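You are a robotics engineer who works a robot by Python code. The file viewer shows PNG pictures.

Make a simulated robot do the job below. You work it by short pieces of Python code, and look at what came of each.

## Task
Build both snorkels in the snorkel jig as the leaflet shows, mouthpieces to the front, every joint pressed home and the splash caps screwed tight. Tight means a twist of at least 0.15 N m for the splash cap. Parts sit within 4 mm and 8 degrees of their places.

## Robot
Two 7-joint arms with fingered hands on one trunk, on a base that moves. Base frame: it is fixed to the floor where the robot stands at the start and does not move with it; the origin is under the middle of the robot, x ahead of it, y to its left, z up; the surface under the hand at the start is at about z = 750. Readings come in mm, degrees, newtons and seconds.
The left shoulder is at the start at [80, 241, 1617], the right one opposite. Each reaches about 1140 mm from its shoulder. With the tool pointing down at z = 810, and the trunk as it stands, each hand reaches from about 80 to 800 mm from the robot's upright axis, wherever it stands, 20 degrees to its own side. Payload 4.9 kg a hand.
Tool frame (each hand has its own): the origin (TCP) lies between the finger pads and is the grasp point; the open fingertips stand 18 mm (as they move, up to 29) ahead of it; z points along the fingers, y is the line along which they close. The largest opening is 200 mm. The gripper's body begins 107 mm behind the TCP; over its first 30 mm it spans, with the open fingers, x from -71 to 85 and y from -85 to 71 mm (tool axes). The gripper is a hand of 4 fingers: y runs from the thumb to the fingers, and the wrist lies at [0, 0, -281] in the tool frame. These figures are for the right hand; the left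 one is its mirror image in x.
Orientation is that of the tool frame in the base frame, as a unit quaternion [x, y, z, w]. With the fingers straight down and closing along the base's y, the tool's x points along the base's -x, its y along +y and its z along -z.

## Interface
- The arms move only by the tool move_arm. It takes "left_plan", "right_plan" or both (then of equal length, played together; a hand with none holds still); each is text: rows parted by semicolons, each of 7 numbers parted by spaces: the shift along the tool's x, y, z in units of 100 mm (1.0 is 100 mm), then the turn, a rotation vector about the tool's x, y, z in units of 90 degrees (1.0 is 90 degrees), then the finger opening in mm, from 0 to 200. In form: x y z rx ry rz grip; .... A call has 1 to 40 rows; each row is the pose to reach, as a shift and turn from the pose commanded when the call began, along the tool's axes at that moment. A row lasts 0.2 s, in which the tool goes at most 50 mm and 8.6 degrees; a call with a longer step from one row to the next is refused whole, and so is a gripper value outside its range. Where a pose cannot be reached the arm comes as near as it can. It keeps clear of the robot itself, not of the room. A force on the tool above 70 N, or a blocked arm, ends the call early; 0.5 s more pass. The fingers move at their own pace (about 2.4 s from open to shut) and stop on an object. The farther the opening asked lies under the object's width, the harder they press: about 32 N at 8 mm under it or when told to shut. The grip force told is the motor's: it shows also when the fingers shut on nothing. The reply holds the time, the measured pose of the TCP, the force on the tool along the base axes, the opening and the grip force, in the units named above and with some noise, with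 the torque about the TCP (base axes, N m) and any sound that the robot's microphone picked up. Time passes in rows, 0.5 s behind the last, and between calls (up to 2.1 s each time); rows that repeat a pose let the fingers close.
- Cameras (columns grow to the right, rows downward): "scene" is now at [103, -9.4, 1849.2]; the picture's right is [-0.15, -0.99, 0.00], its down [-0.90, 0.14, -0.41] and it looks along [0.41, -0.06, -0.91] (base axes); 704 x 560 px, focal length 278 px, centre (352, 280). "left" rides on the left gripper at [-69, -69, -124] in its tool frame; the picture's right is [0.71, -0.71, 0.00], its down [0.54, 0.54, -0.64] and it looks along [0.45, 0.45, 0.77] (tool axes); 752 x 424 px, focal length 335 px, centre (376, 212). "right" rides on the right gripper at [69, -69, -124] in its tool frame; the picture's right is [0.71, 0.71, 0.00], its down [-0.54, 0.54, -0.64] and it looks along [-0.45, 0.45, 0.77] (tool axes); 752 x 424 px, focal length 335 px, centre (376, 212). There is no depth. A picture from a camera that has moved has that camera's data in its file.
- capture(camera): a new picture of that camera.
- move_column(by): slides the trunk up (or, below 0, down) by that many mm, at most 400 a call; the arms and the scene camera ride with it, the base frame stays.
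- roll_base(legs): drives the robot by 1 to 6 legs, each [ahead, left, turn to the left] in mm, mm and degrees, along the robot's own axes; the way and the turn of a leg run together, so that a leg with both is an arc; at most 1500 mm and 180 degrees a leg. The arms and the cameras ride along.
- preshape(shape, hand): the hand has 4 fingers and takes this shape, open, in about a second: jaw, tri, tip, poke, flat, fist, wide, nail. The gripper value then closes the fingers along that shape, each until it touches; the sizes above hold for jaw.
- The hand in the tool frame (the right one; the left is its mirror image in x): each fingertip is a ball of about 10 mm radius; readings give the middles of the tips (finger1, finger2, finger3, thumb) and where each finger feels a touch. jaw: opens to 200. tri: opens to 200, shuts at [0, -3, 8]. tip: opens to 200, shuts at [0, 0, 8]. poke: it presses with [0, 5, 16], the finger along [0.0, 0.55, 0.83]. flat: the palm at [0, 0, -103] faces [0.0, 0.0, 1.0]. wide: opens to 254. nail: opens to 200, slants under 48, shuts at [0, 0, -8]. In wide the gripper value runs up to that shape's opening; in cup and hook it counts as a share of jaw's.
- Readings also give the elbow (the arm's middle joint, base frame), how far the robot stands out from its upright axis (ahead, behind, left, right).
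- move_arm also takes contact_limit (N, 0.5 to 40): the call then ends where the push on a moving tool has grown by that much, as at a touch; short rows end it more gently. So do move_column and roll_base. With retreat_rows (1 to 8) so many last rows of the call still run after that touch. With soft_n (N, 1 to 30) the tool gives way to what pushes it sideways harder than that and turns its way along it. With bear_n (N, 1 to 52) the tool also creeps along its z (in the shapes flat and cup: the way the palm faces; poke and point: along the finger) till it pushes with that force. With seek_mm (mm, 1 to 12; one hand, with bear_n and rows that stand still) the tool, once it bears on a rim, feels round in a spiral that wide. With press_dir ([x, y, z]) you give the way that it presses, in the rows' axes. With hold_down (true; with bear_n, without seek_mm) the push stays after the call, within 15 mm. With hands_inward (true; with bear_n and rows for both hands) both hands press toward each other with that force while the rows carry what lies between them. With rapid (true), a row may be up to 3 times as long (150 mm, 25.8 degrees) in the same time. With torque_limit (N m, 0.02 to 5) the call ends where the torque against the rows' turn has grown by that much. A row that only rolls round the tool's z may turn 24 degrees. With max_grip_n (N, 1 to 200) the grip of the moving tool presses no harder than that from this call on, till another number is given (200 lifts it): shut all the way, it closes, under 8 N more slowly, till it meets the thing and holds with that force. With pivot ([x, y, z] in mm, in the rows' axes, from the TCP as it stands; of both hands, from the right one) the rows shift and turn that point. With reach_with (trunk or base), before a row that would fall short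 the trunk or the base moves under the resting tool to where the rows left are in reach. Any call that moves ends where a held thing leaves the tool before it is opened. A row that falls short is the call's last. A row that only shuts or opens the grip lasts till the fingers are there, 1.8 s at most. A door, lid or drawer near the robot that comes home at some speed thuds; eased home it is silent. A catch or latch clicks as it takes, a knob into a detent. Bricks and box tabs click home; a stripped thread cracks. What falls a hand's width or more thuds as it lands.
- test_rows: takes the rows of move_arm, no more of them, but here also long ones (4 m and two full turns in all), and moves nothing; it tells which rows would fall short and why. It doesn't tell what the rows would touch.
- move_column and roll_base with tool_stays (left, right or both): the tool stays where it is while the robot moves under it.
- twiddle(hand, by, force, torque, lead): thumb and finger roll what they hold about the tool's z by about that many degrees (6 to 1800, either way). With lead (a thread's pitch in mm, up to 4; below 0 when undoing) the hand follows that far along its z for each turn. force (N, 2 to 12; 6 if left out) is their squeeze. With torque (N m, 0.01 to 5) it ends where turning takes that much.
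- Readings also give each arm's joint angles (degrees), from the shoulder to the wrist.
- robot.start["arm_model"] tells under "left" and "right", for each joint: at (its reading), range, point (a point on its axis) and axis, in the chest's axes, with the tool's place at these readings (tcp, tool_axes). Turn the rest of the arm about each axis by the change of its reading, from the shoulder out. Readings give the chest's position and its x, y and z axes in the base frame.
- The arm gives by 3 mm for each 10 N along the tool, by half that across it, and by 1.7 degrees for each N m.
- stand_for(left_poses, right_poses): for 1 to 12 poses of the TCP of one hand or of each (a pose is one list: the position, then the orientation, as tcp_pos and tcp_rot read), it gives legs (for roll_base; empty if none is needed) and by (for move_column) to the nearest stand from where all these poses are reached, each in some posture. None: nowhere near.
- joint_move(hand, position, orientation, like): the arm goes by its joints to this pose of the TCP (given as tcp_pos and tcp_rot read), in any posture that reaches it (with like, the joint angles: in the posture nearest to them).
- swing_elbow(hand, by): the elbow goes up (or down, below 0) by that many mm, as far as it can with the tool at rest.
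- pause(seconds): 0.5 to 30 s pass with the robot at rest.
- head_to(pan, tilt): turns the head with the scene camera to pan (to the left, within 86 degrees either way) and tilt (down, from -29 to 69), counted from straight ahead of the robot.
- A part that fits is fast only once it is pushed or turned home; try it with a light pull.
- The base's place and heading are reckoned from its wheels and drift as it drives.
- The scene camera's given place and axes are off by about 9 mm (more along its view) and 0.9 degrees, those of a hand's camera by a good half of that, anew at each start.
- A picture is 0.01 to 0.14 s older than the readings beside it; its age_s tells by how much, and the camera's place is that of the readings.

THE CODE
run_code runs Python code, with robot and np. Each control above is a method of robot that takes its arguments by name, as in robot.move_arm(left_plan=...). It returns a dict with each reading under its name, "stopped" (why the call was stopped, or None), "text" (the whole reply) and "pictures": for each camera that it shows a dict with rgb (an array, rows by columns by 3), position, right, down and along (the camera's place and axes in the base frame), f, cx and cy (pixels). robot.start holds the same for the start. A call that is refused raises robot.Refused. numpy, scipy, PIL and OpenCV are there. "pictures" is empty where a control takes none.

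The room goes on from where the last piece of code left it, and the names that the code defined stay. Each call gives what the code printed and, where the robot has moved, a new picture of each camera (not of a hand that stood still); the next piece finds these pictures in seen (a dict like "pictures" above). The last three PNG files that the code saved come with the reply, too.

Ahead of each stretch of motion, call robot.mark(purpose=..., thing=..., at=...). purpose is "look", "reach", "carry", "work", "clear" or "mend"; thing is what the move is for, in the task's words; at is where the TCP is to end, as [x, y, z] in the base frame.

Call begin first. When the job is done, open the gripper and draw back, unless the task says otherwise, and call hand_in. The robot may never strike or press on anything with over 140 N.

Request:
begin()

```text
The code runs in /workdir/runs/start0.
t: 0.0
left_tcp_pos: [674.1, 370.5, 1080.8]
left_tcp_rot: [0.0, 1.0, -0.001, -0.001]
left_force: [0.6, 0.5, -1.2]
left_ft_torque: [0.03, -0.02, 0.01]
left_gripper_width: 200.0
left_grasp_force: 0.0
left_shape: jaw
left_fingertips: [[-109.6, 0.4, 7.9], [0.0, 109.2, 7.6], [110.2, -0.2, 8.1], [-0.3, -110.6, 8.4]]
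left_joint angles: [3.6, 23.3, 11.7, 93.0, -5.0, -115.6, 73.5]
left_elbow: [293.5, 263.7, 1220.8]
right_tcp_pos: [706.4, -230.6, 1027.2]
right_tcp_rot: [0.001, 1.0, 0.0, -0.001]
right_force: [0.1, 0.0, 0.2]
right_ft_torque: [0.04, 0.0, 0.01]
right_gripper_width: 199.9
right_grasp_force: 0.0
right_shape: jaw
right_fingertips: [[108.7, 0.3, 7.5], [-0.1, 109.0, 8.6], [-109.0, -0.3, 8.2], [0.3, -109.9, 7.9]]
right_joint angles: [8.3, 24.0, -12.8, 84.6, 5.4, -107.8, -85.0]
right_elbow: [299.0, -260.8, 1225.7]
trunk travel left (down, up): [-634.0, 206.0]
robot x, y, heading: [-6.0, 2.3, 0.2]
stands out: [827.0, 300.0, 491.0, 352.0]
chest position: [6.8, -0.7, 1616.1]
chest axes: [[1.0, 0.0, -0.0045], [0.0, 1.0, -0.0003], [0.0045, 0.0003, 1.0]]
head pan, tilt: [-8.7, 65.4]
at 0 s; pictures: scene, right, left
```

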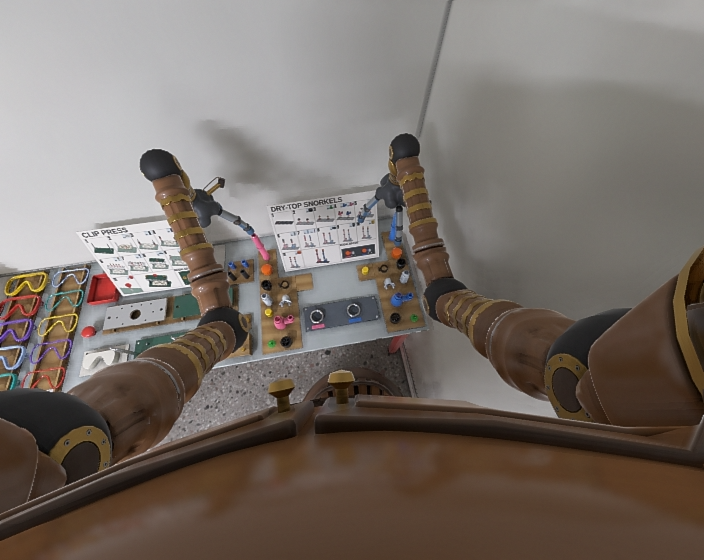

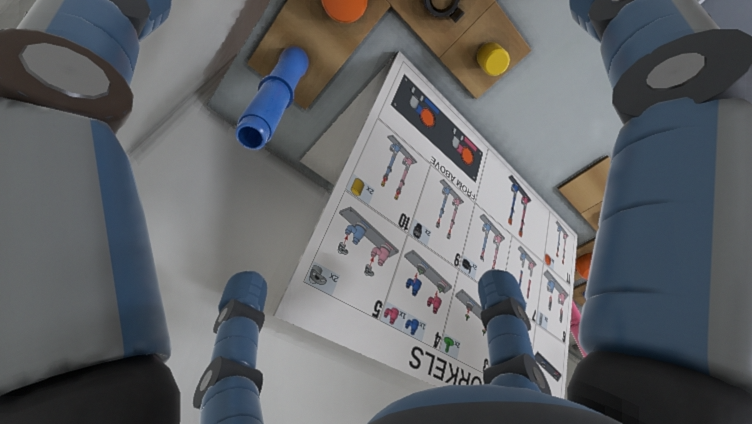

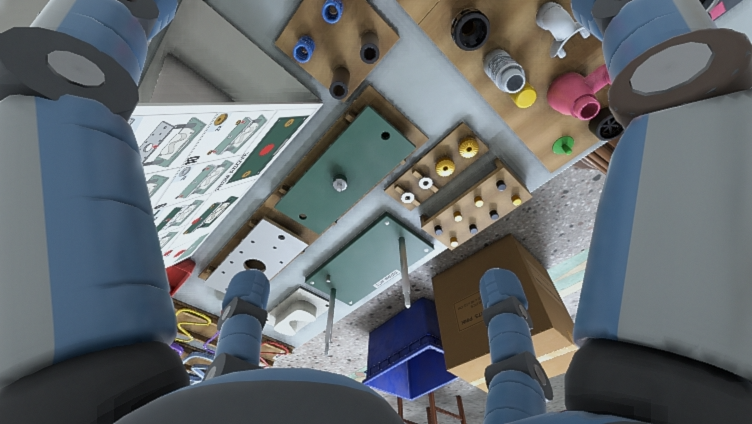

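```python
from PIL import Image
import json
print(robot.start.keys())
P=robot.start['pictures']
for k,v in P.items():
    print(k,{a:(b if a!='rgb' else b.shape) for a,b in v.items()})
def crop(p,box,s,name,rot=0):
    im=Image.fromarray(p['rgb'] if isinstance(p,dict) else p).crop(box)
    im=im.resize((int(im.width*s),int(im.height*s)),Image.LANCZOS)
    if rot: im=im.rotate(rot,expand=True,resample=Image.BICUBIC)
    im.save(name)
crop(P['scene'],(240,180,440,370),6,'a.png')
crop(P['right'],(260,40,600,400),3.5,'b.png',180)
print(robot.start['arm_model'])
```

```text
dict_keys(['stopped', 'text', 't', 'left_tcp_pos', 'left_tcp_rot', 'left_force', 'left_ft_torque', 'left_gripper_width', 'left_grasp_force', 'left_shape', 'left_fingertips', 'left_joint angles', 'left_elbow', 'right_tcp_pos', 'right_tcp_rot', 'right_force', 'right_ft_torque', 'right_gripper_width', 'right_grasp_force', 'right_shape', 'right_fingertips', 'right_joint angles', 'right_elbow', 'trunk travel left (down, up)', 'robot x, y, heading', 'stands out', 'chest position', 'chest axes', 'head pan, tilt', 'pictures', 'arm_model'])
scene {'position': array([ 103. ,   -9.4, 1849.2]), 'right': array([-1.515e-01, -9.885e-01,  9.000e-04]), 'down': array([-0.9007,  0.1376, -0.4121]), 'along': array([ 0.4072, -0.0633, -0.9112]), 'f': 278.3, 'cx': 352.0, 'cy': 280.0, 'age_s': 0.036, 'rgb': (560, 704, 3)}
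right {'position': array([ 638. , -301.5, 1152. ]), 'right': array([-7.074e-01,  7.069e-01, -2.000e-04]), 'down': array([0.5418, 0.5423, 0.6421]), 'along': array([ 0.454 ,  0.4541, -0.7666]), 'f': 335.0, 'cx': 376.0, 'cy': 212.0, 'age_s': 0.037, 'rgb': (424, 752, 3)}
left {'position': array([ 743.3,  301.2, 1203. ]), 'right': array([-7.073e-01, -7.070e-01,  6.000e-04]), 'down': array([-0.5412,  0.5421,  0.6428]), 'along': array([-0.4548,  0.4543, -0.766 ]), 'f': 335.0, 'cx': 376.0, 'cy': 212.0, 'age_s': 0.024, 'rgb': (424, 752, 3)}
{'left': {'at': [3.58, 23.32, 11.67, 92.95, -5.04, -115.56, 73.48], 'range': [[-107.0, 107.0], [-66.0, 124.0], [-147.0, 147.0], [2.0, 147.0], [-164.0, 164.0], [-115.0, 115.0], [-172.0, 172.0]], 'point': [[72.3, 240.5, 110.9], [72.8, 240.5, 0.5], [126.3, 243.8, -122.4], [287.8, 262.3, -393.1], [420.0, 297.8, -372.3], [661.9, 369.7, -249.2], [662.4, 369.7, -319.2]], 'axis': [[-0.0045, -0.0003, 1.0], [0.0625, -0.998, 0.0], [-0.3991, -0.025, 0.9165], [0.2461, -0.9659, 0.0809], [-0.8615, -0.2563, -0.4383], [0.2842, -0.9588, 0.0019], [-0.0078, -0.0003, 1.0]], 'slides': [False, False, False, False, False, False, False], 'tcp': [664.1, 369.8, -529.9], 'tool_axes': [[-1.0, 0.0002, -0.0078], [0.0002, 1.0, 0.0003], [0.0078, 0.0003, -1.0]]}, 'right': {'at': [8.32, 23.96, -12.77, 84.6, 5.4, -107.78, -84.96], 'range': [[-107.0, 107.0], [-66.0, 124.0], [-147.0, 147.0], [2.0, 147.0], [-164.0, 164.0], [-115.0, 115.0], [-172.0, 172.0]], 'point': [[72.3, -241.4, 110.7], [72.8, -241.4, 0.4], [127.2, -249.2, -121.9], [292.1, -263.8, -390.9], [430.2, -255.5, -388.7], [695.8, -232.0, -301.0], [696.4, -232.0, -371.0]], 'axis': [[0.0045, 0.0003, -1.0], [-0.1446, -0.9895, -0.0009], [0.4059, -0.0585, -0.912], [0.0584, -0.9942, 0.0898], [0.9462, 0.0838, 0.3126], [0.0881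, -0.9961, 0.0004], [0.0077, 0.0003, -1.0]], 'slides': [False, False, False, False, False, False, False], 'tcp': [698.0, -231.9, -581.7], 'tool_axes': [[-1.0, -0.0002, -0.0077], [-0.0002, 1.0, 0.0003], [0.0077, 0.0003, -1.0]]}}
at 0 s; pictures: a.png, b.png
```

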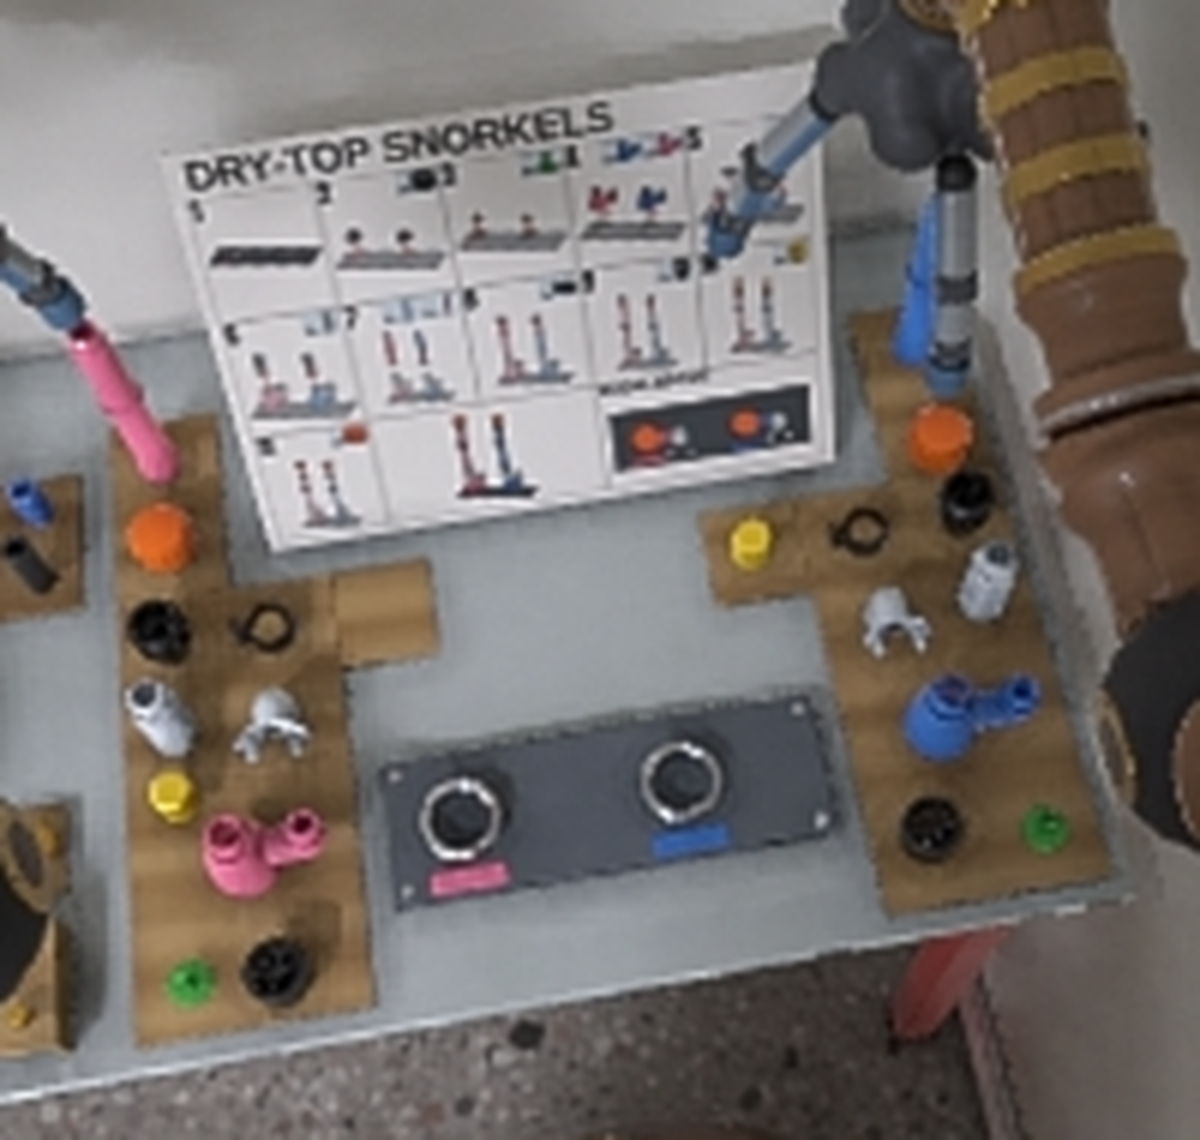

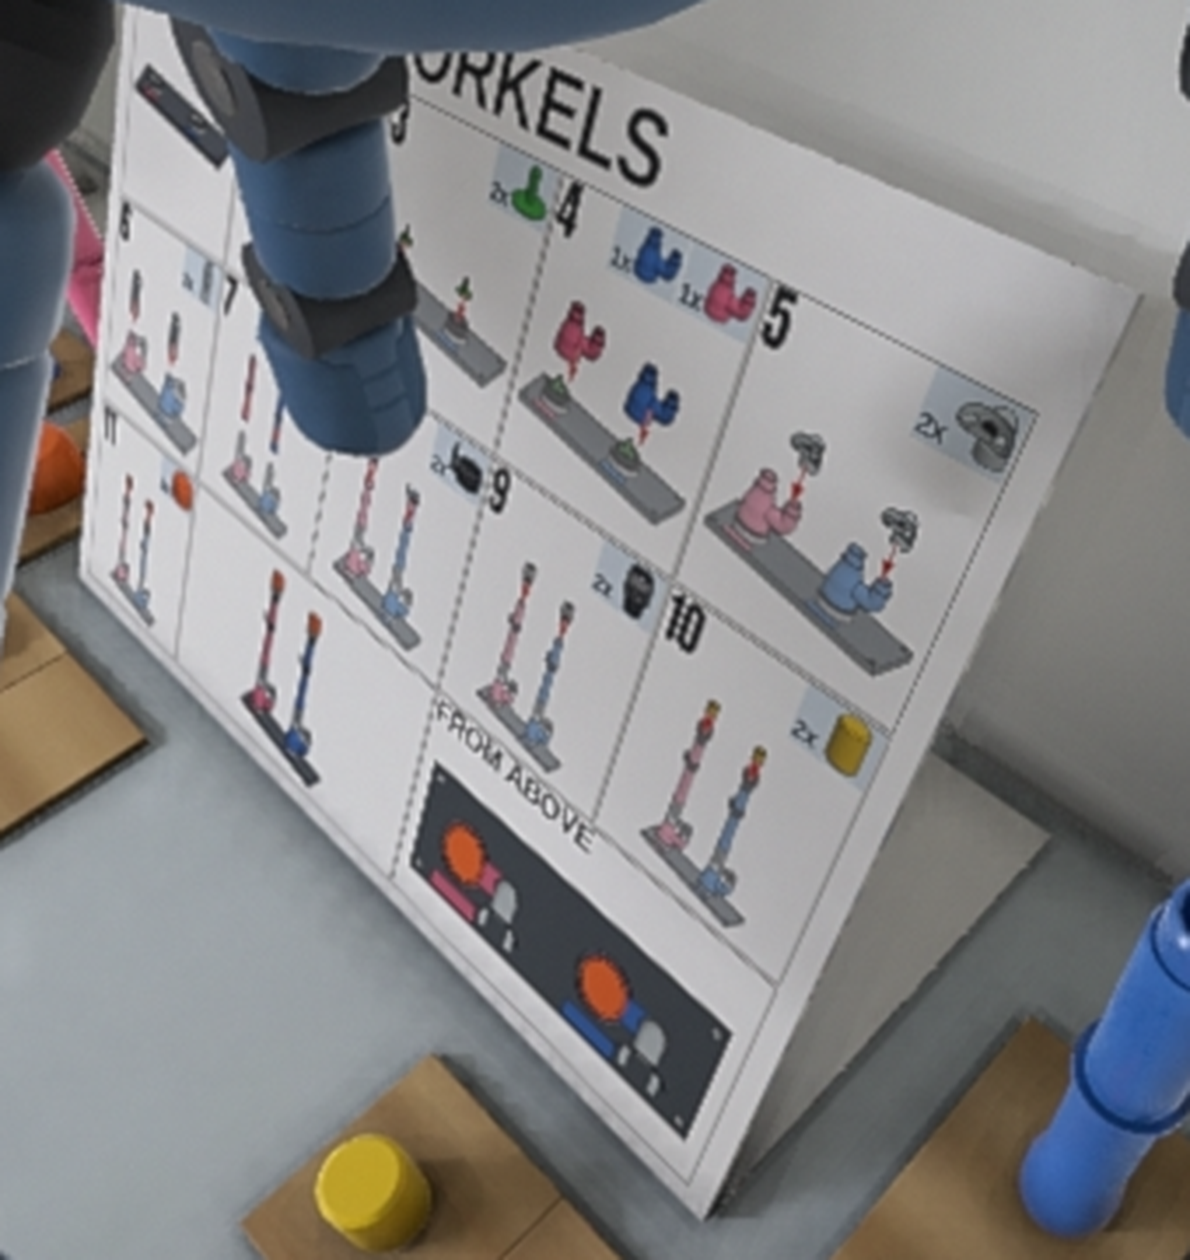

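```python
import cv2
from scipy.spatial.transform import Rotation as Rot
def cap(cam,n=1):
    ps=[robot.capture(camera=cam)['pictures'][cam] for i in range(n)]
    p=dict(ps[-1]); p['rgb']=np.clip(np.mean([q['rgb'].astype(np.float32) for q in ps],0)+0.5,0,255).astype(np.uint8)
    for k in ('position','right','down','along'):
        p[k]=np.mean([q[k] for q in ps],0)
    return p
def ray(p,u,v):
    d=p['along']+p['right']*(u-p['cx'])/p['f']+p['down']*(v-p['cy'])/p['f']
    return d/np.linalg.norm(d)
def hit(p,u,v,z):
    d=ray(p,u,v); return p['position']+d*(z-p['position'][2])/d[2]
def proj(p,X):
    X=np.asarray(X,float)-p['position']
    w=X@p['along']
    return np.stack([p['cx']+p['f']*(X@p['right'])/w,p['cy']+p['f']*(X@p['down'])/w],-1)
def tri(obs):
    A=np.zeros((3,3));b=np.zeros(3)
    for p,u,v in obs:
        d=ray(p,u,v);M=np.eye(3)-np.outer(d,d);A+=M;b+=M@p['position']
    X=np.linalg.solve(A,b)
    return X,[np.round(proj(p,X)-[u,v],1) for p,u,v in obs]
def top(p,z,xr,yr,s,name=None,grid=20):
    xs=np.arange(xr[1],xr[0],-1/s);ys=np.arange(yr[1],yr[0],-1/s)
    Y,X=np.meshgrid(ys,xs)
    uv=proj(p,np.stack([X,Y,np.full_like(X,z)],-1)).astype(np.float32)
    im=cv2.remap(p['rgb'],uv[...,0]-0.5,uv[...,1]-0.5,cv2.INTER_CUBIC)
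    if grid:
        ov=im.copy()
        for x in range(int(np.ceil(xr[0]/grid))*grid,int(xr[1])+1,grid):
            r=int(round((xr[1]-x)*s));cv2.line(ov,(0,r),(im.shape[1],r),(0,255,255),1)
        for y in range(int(np.ceil(yr[0]/grid))*grid,int(yr[1])+1,grid):
            c=int(round((yr[1]-y)*s));cv2.line(ov,(c,0),(c,im.shape[0]),(0,255,255),1)
        im=cv2.addWeighted(im,0.75,ov,0.25,0)
        for x in range(int(np.ceil(xr[0]/grid))*grid,int(xr[1])+1,grid):
            r=int(round((xr[1]-x)*s));cv2.putText(im,str(x),(2,r-2),0,0.4,(255,0,0),1)
        for y in range(int(np.ceil(yr[0]/grid))*grid,int(yr[1])+1,grid):
            c=int(round((yr[1]-y)*s));cv2.putText(im,str(y),(c+2,12),0,0.4,(255,0,0),1)
    if name: Image.fromarray(im).save(name)
    return im
S0=cap('scene',8);R0=cap('right',8);L0=cap('left',8)
top(S0,750,(330,760),(-400,300),2,'a.png',50)
src=np.float32([[397,52],[274,315],[577,237]])
crop(L0,(430,0,640,180),6,'b.png')
crop(R0,(200,0,540,160),4,'c.png')
```

```text
at 0 s; pictures: a.png, b.png, c.png
```

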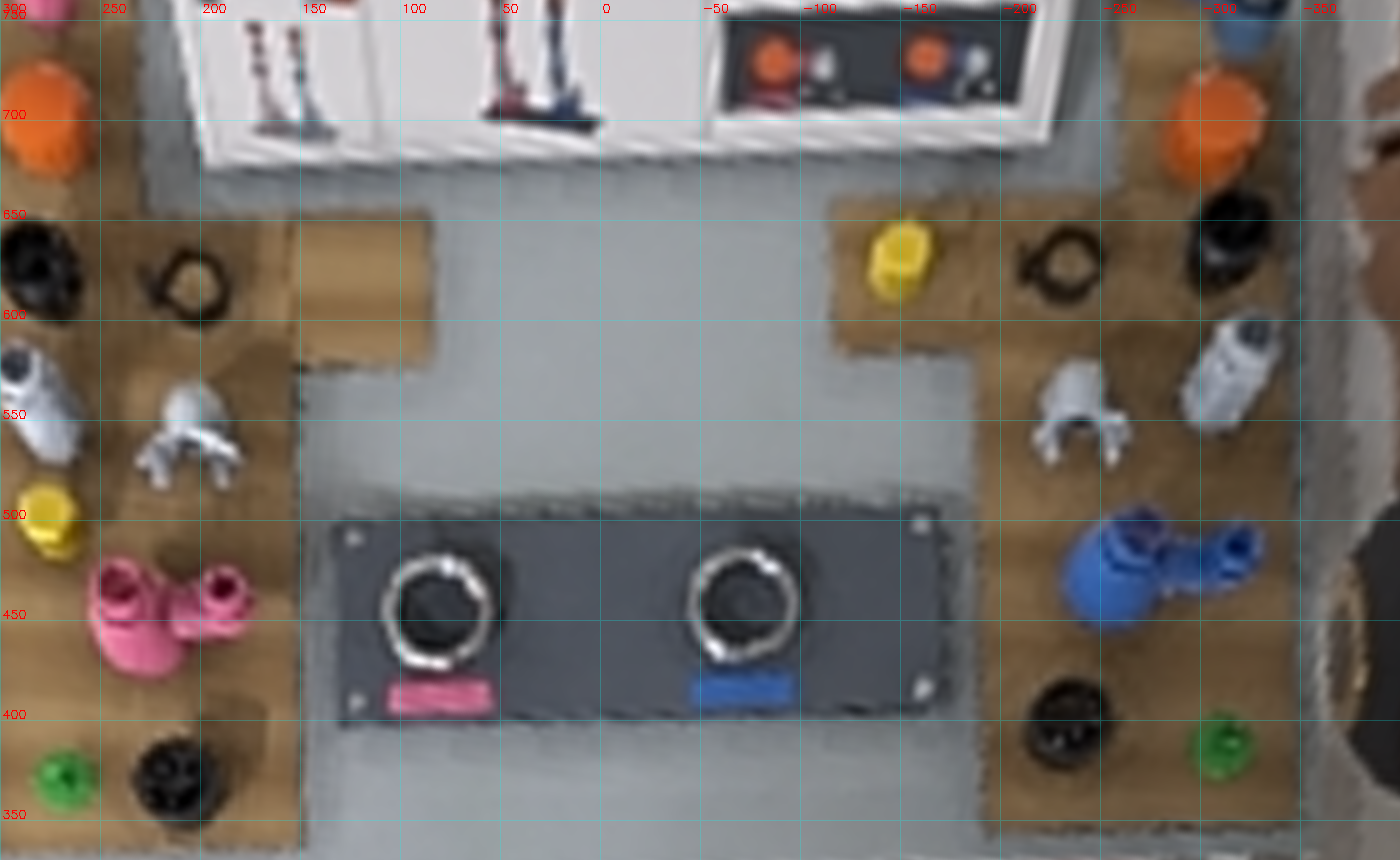

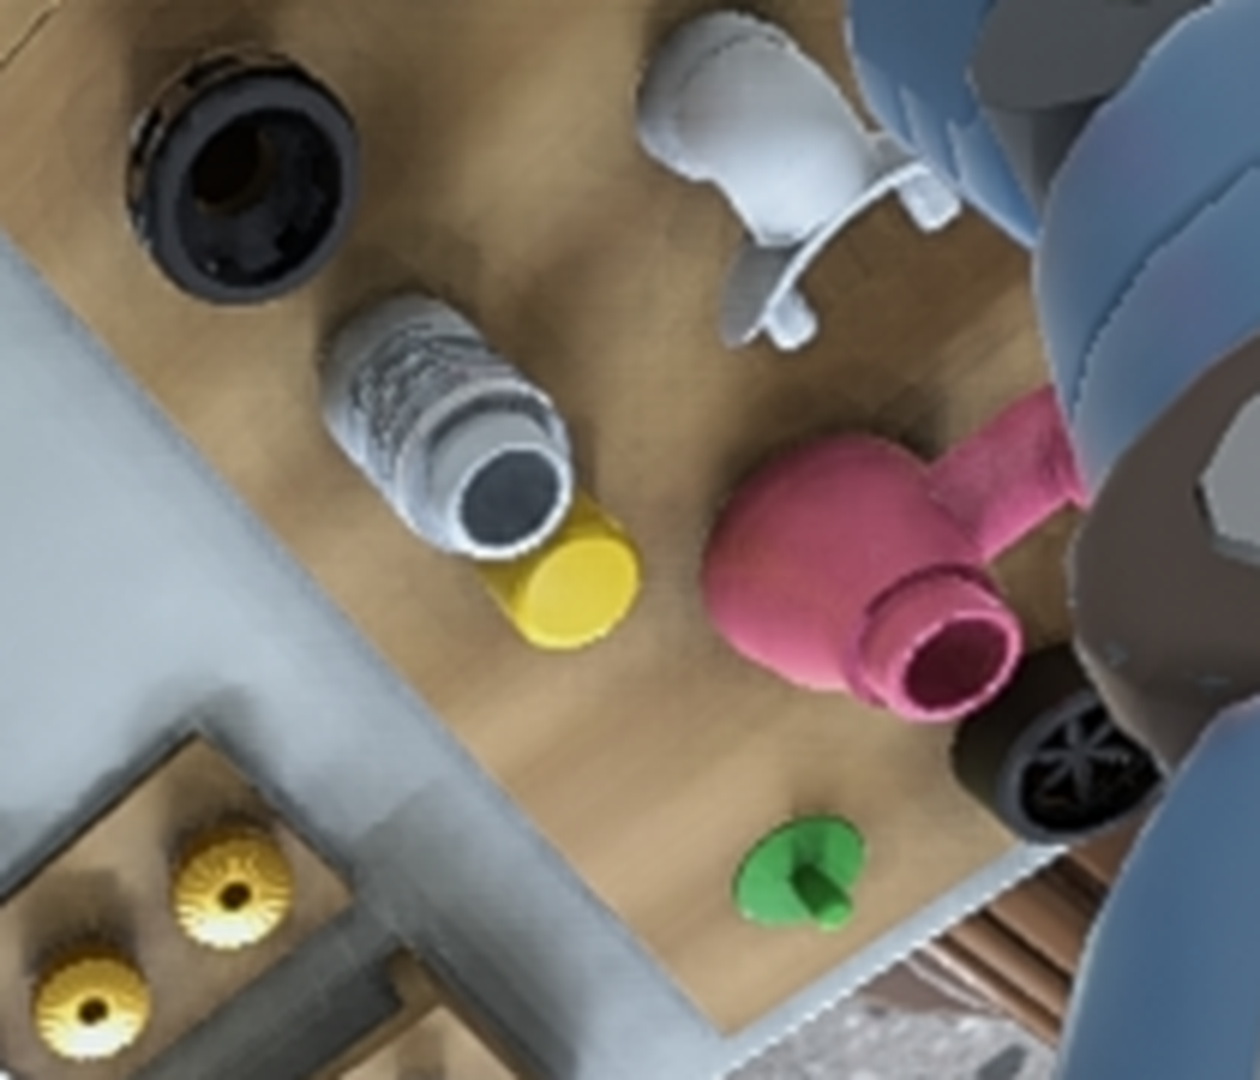

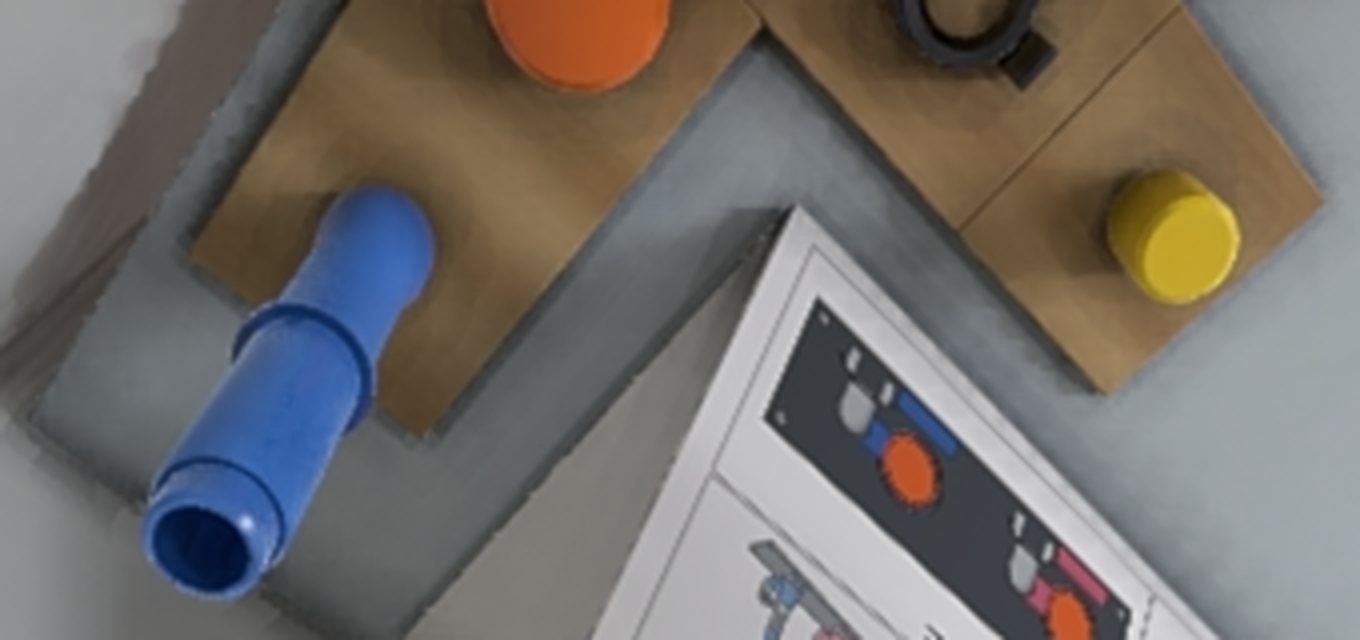

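```python
BR,e1=tri([(R0,398.7,51.7),(S0,379,256.5)]);TR,e2=tri([(R0,274,315),(S0,376.5,190)]);BL,e3=tri([(R0,577,236),(S0,285.5,272)])
print(BR,e1,TR,e2,BL,e3, hit(R0,398.7,51.7,750),hit(R0,577,236,750))
def rect(p,O,U,V,ur,vr,s,name):
    us=np.arange(ur[0],ur[1],1/s);vs=np.arange(vr[1],vr[0],-1/s)
    UU,VV=np.meshgrid(us,vs)
    X=O+UU[...,None]*U+VV[...,None]*V
    uv=proj(p,X).astype(np.float32)
    im=cv2.remap(p['rgb'],uv[...,0]-0.5,uv[...,1]-0.5,cv2.INTER_LANCZOS4)
    Image.fromarray(im).save(name);return im
U=(BR-BL);W=np.linalg.norm(U);U/=W;V=TR-BR;V-=U*(V@U);H=np.linalg.norm(V);V/=H
print(W,H,V)
LF=(BL,U,V,W,H)
rect(R0,BL,U,V,(-10,W+10),(-10,H+10),3.5,'a.png')
rect(R0,BL,U,V,(W*0.55,W),(0,H*0.6),7,'b.png');
```

```text
[ 687.20900377 -217.68249307  764.55702061] [array([ 0.3, -5.3]), array([-0.9, -0.7])] [ 822.68164559 -213.54961213 1028.86032612] [array([-3.1,  2.5]), array([-0.2,  0.6])] [673.54856571 196.05342254 759.54285166] [array([ 0.5, -1.1]), array([-0.2, -0.4])] [ 692.95837489 -210.71811219  750.        ] [676.13825832 210.031983   750.        ]
413.9917358198388 297.0077706443737 [0.45573151 0.02583003 0.88974244]
at 0 s; pictures: a.png, b.png
```

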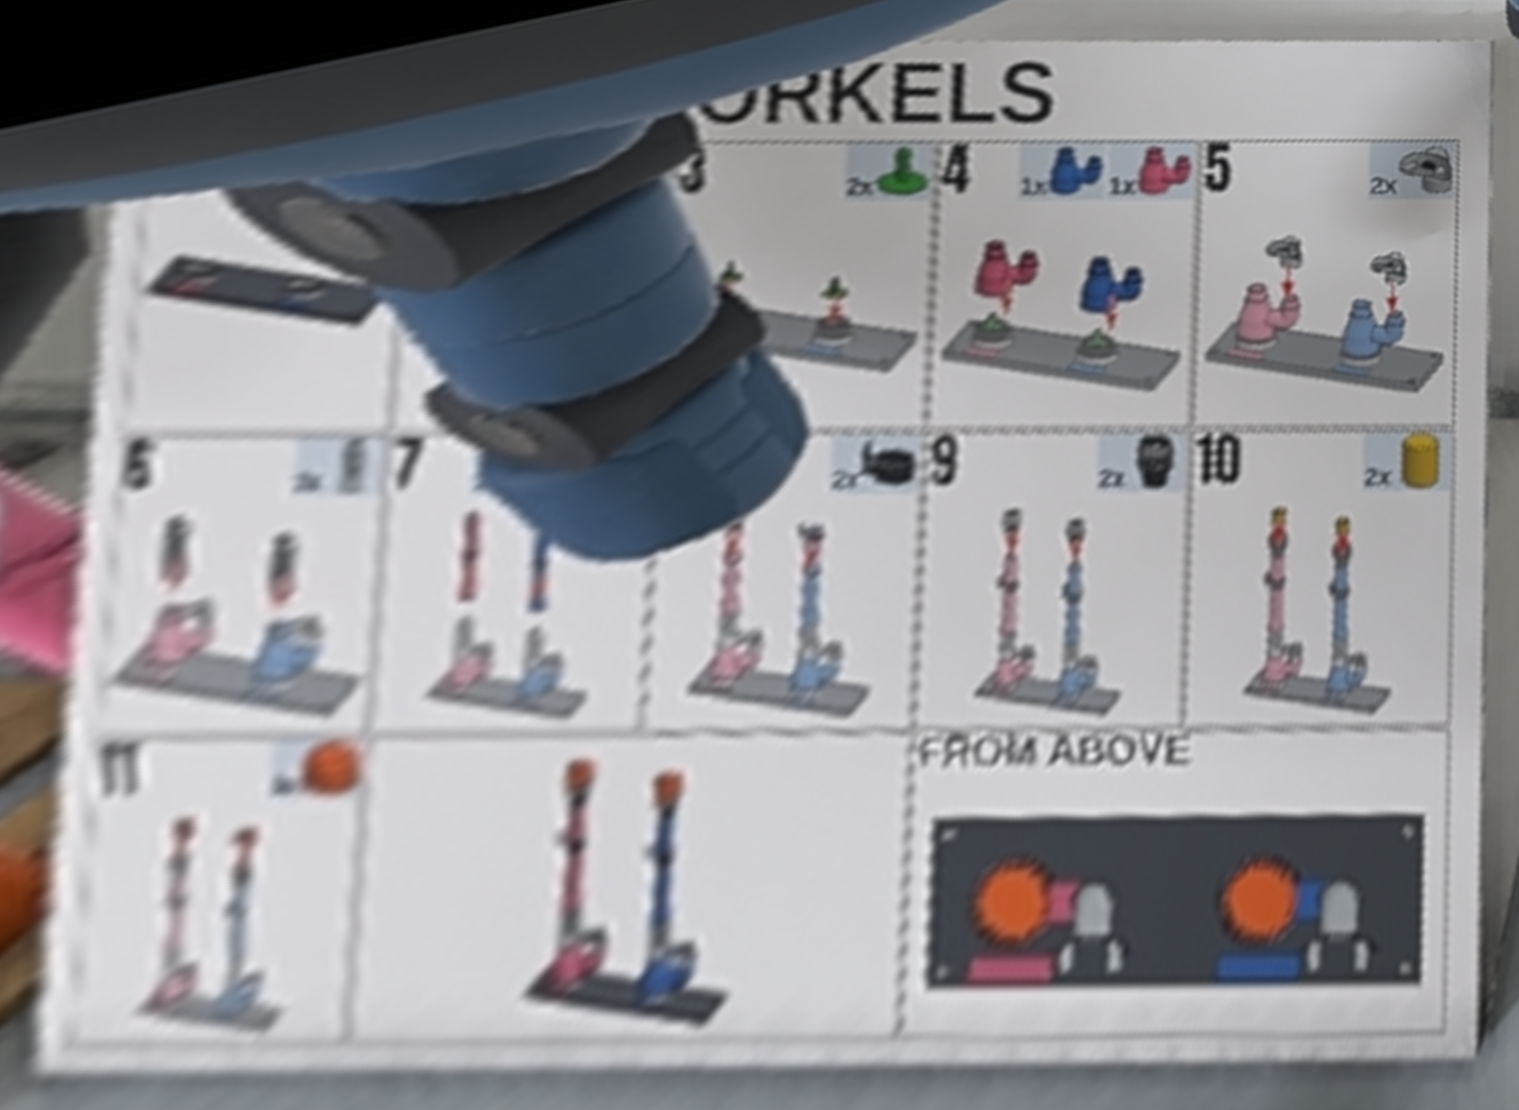

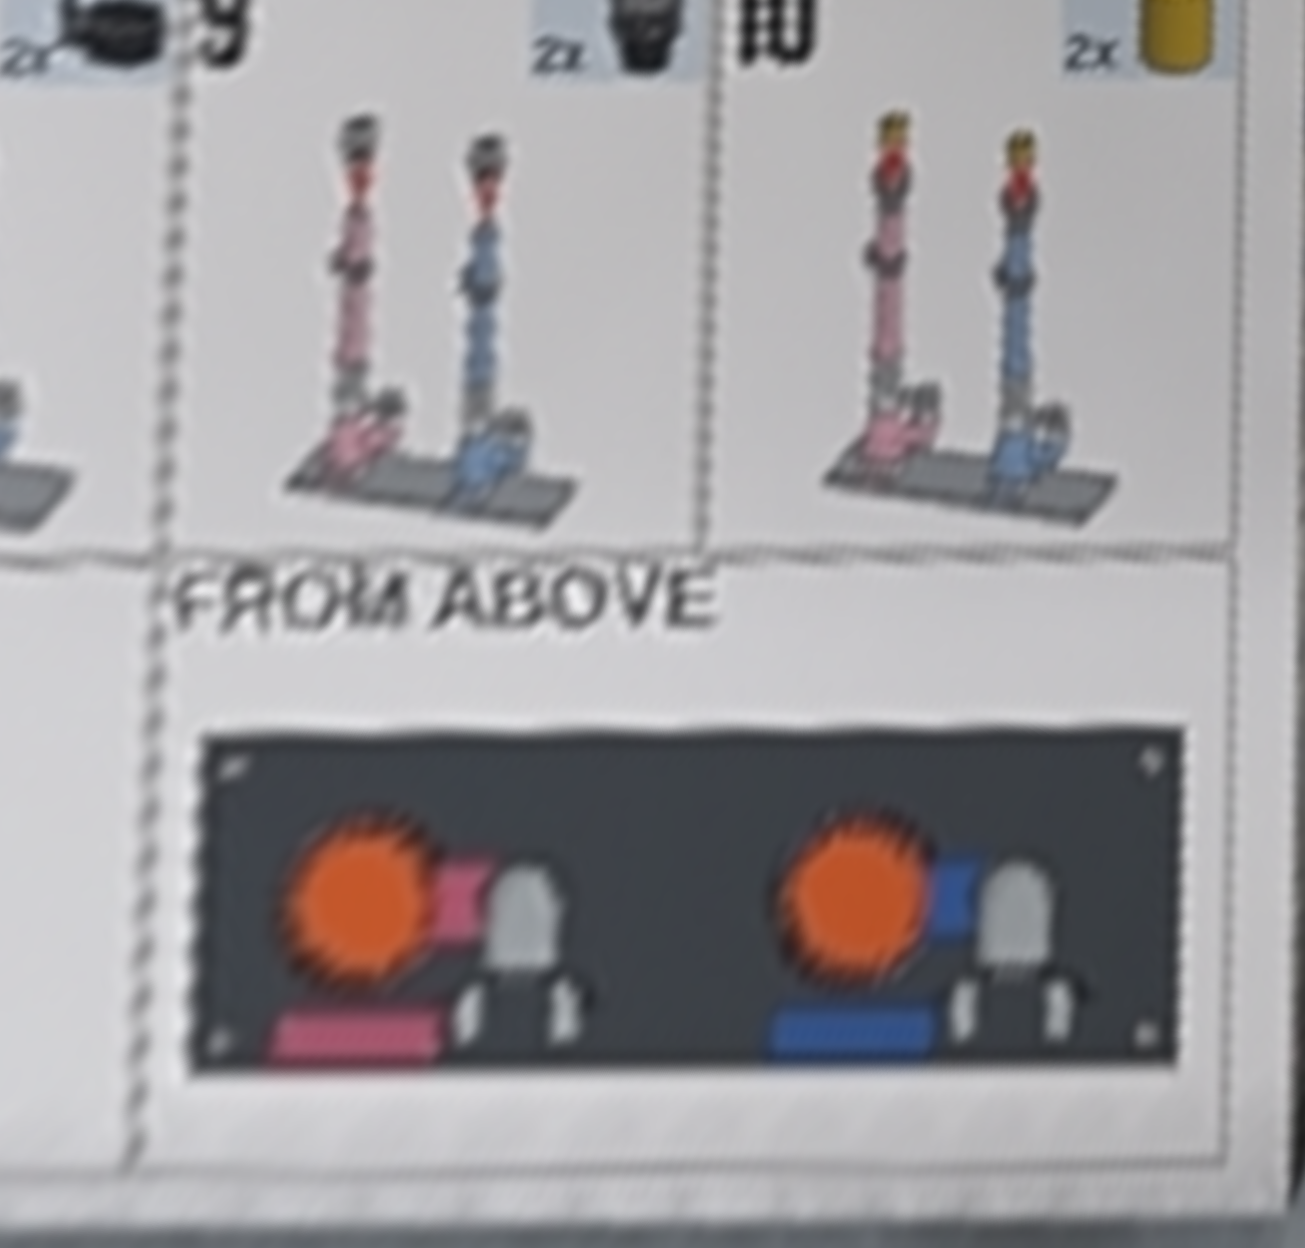

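```python
crop(S0,(360,120,560,420),4,'a.png')
crop(S0,(130,130,290,290),7,'b.png')
crop(S0,(340,120,440,260),8,'c.png')
for uv in [(411,365),(417,396),(408,352)]: print(hit(S0,*uv,0))
for uv in [(431,330),(400,230),(300,352)]: print(hit(S0,*uv,750))
AM=robot.start['arm_model']
def fk(h,q,st=None):
    st=st or robot.start
    m=AM[h];T=np.eye(4);pts=[]
    for i in range(7):
        a=np.array(m['axis'][i]);a=a/np.linalg.norm(a);p=np.array(m['point'][i])
        pts.append((T@np.r_[p,1])[:3])
        Rm=Rot.from_rotvec(a*np.radians(q[i]-m['at'][i])).as_matrix()
        Ti=np.eye(4);Ti[:3,:3]=Rm;Ti[:3,3]=p-Rm@p
        T=T@Ti
    C=np.array(st['chest axes']).T;c=np.array(st['chest position'])
    tcp=C@(T@np.r_[m['tcp'],1])[:3]+c
    Rt=C@T[:3,:3]@np.array(m['tool_axes']).T
    return tcp,Rt,[C@p+c for p in pts]
for h in('left','right'): print(fk(h,robot.start[h+'_joint angles']))
import inspect
print([a for a in dir(robot) if not a.startswith('_')])
```

```text
[ 281.31637984 -421.08260125    0.        ]
[  96.83293285 -413.85666707    0.        ]
[ 364.10981038 -421.18302935    0.        ]
[ 328.83917835 -365.59185161  750.        ]
[ 815.95376773 -348.8938373   750.        ]
[321.63865324 160.12451786 750.        ]
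(array([ 668.20092177,  369.13873295, 1083.21294595]), array([[-1.00003478e+00, -7.43309440e-04,  3.31760999e-03],
       [-7.49719073e-04,  9.99999499e-01, -8.12494670e-04],
       [-3.31706219e-03, -8.16512823e-04, -1.00003480e+00]]), [array([  79.59905,  239.83327, 1726.6025 ]), array([  79.60226156,  239.80015112, 1616.20025   ]), array([ 132.50516651,  243.07906053, 1493.04000047]), array([ 292.68065185,  261.56877112, 1221.54974057]), array([ 424.93198381,  297.19430642, 1241.81083102]), array([ 667.25915091,  369.35098425, 1363.92277968]), array([ 667.44539612,  369.27308241, 1293.92057318])])
(array([ 702.46284427, -232.44995067, 1031.73631077]), array([[-1.00003213e+00, -1.72407710e-03,  3.51250470e-03],
       [-1.72896839e-03,  9.99998562e-01, -3.39515065e-04],
       [-3.51185319e-03, -3.44030422e-04, -1.00003363e+00]]), [array([  79.59815, -242.06679, 1726.54707]), array([  79.60181155, -242.09987872, 1616.24482   ]), array([ 133.53883692, -249.93010861, 1493.74038003]), array([ 297.41846728, -264.55925101, 1224.11537939]), array([ 435.5203815 , -256.14380386, 1225.77999356]), array([ 701.43831289, -232.37045501, 1312.44592363]), array([ 701.74520565, -232.41517067, 1242.44332732])])
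['Refused', 'start']
at 0 s; pictures: a.png, b.png, c.png
```

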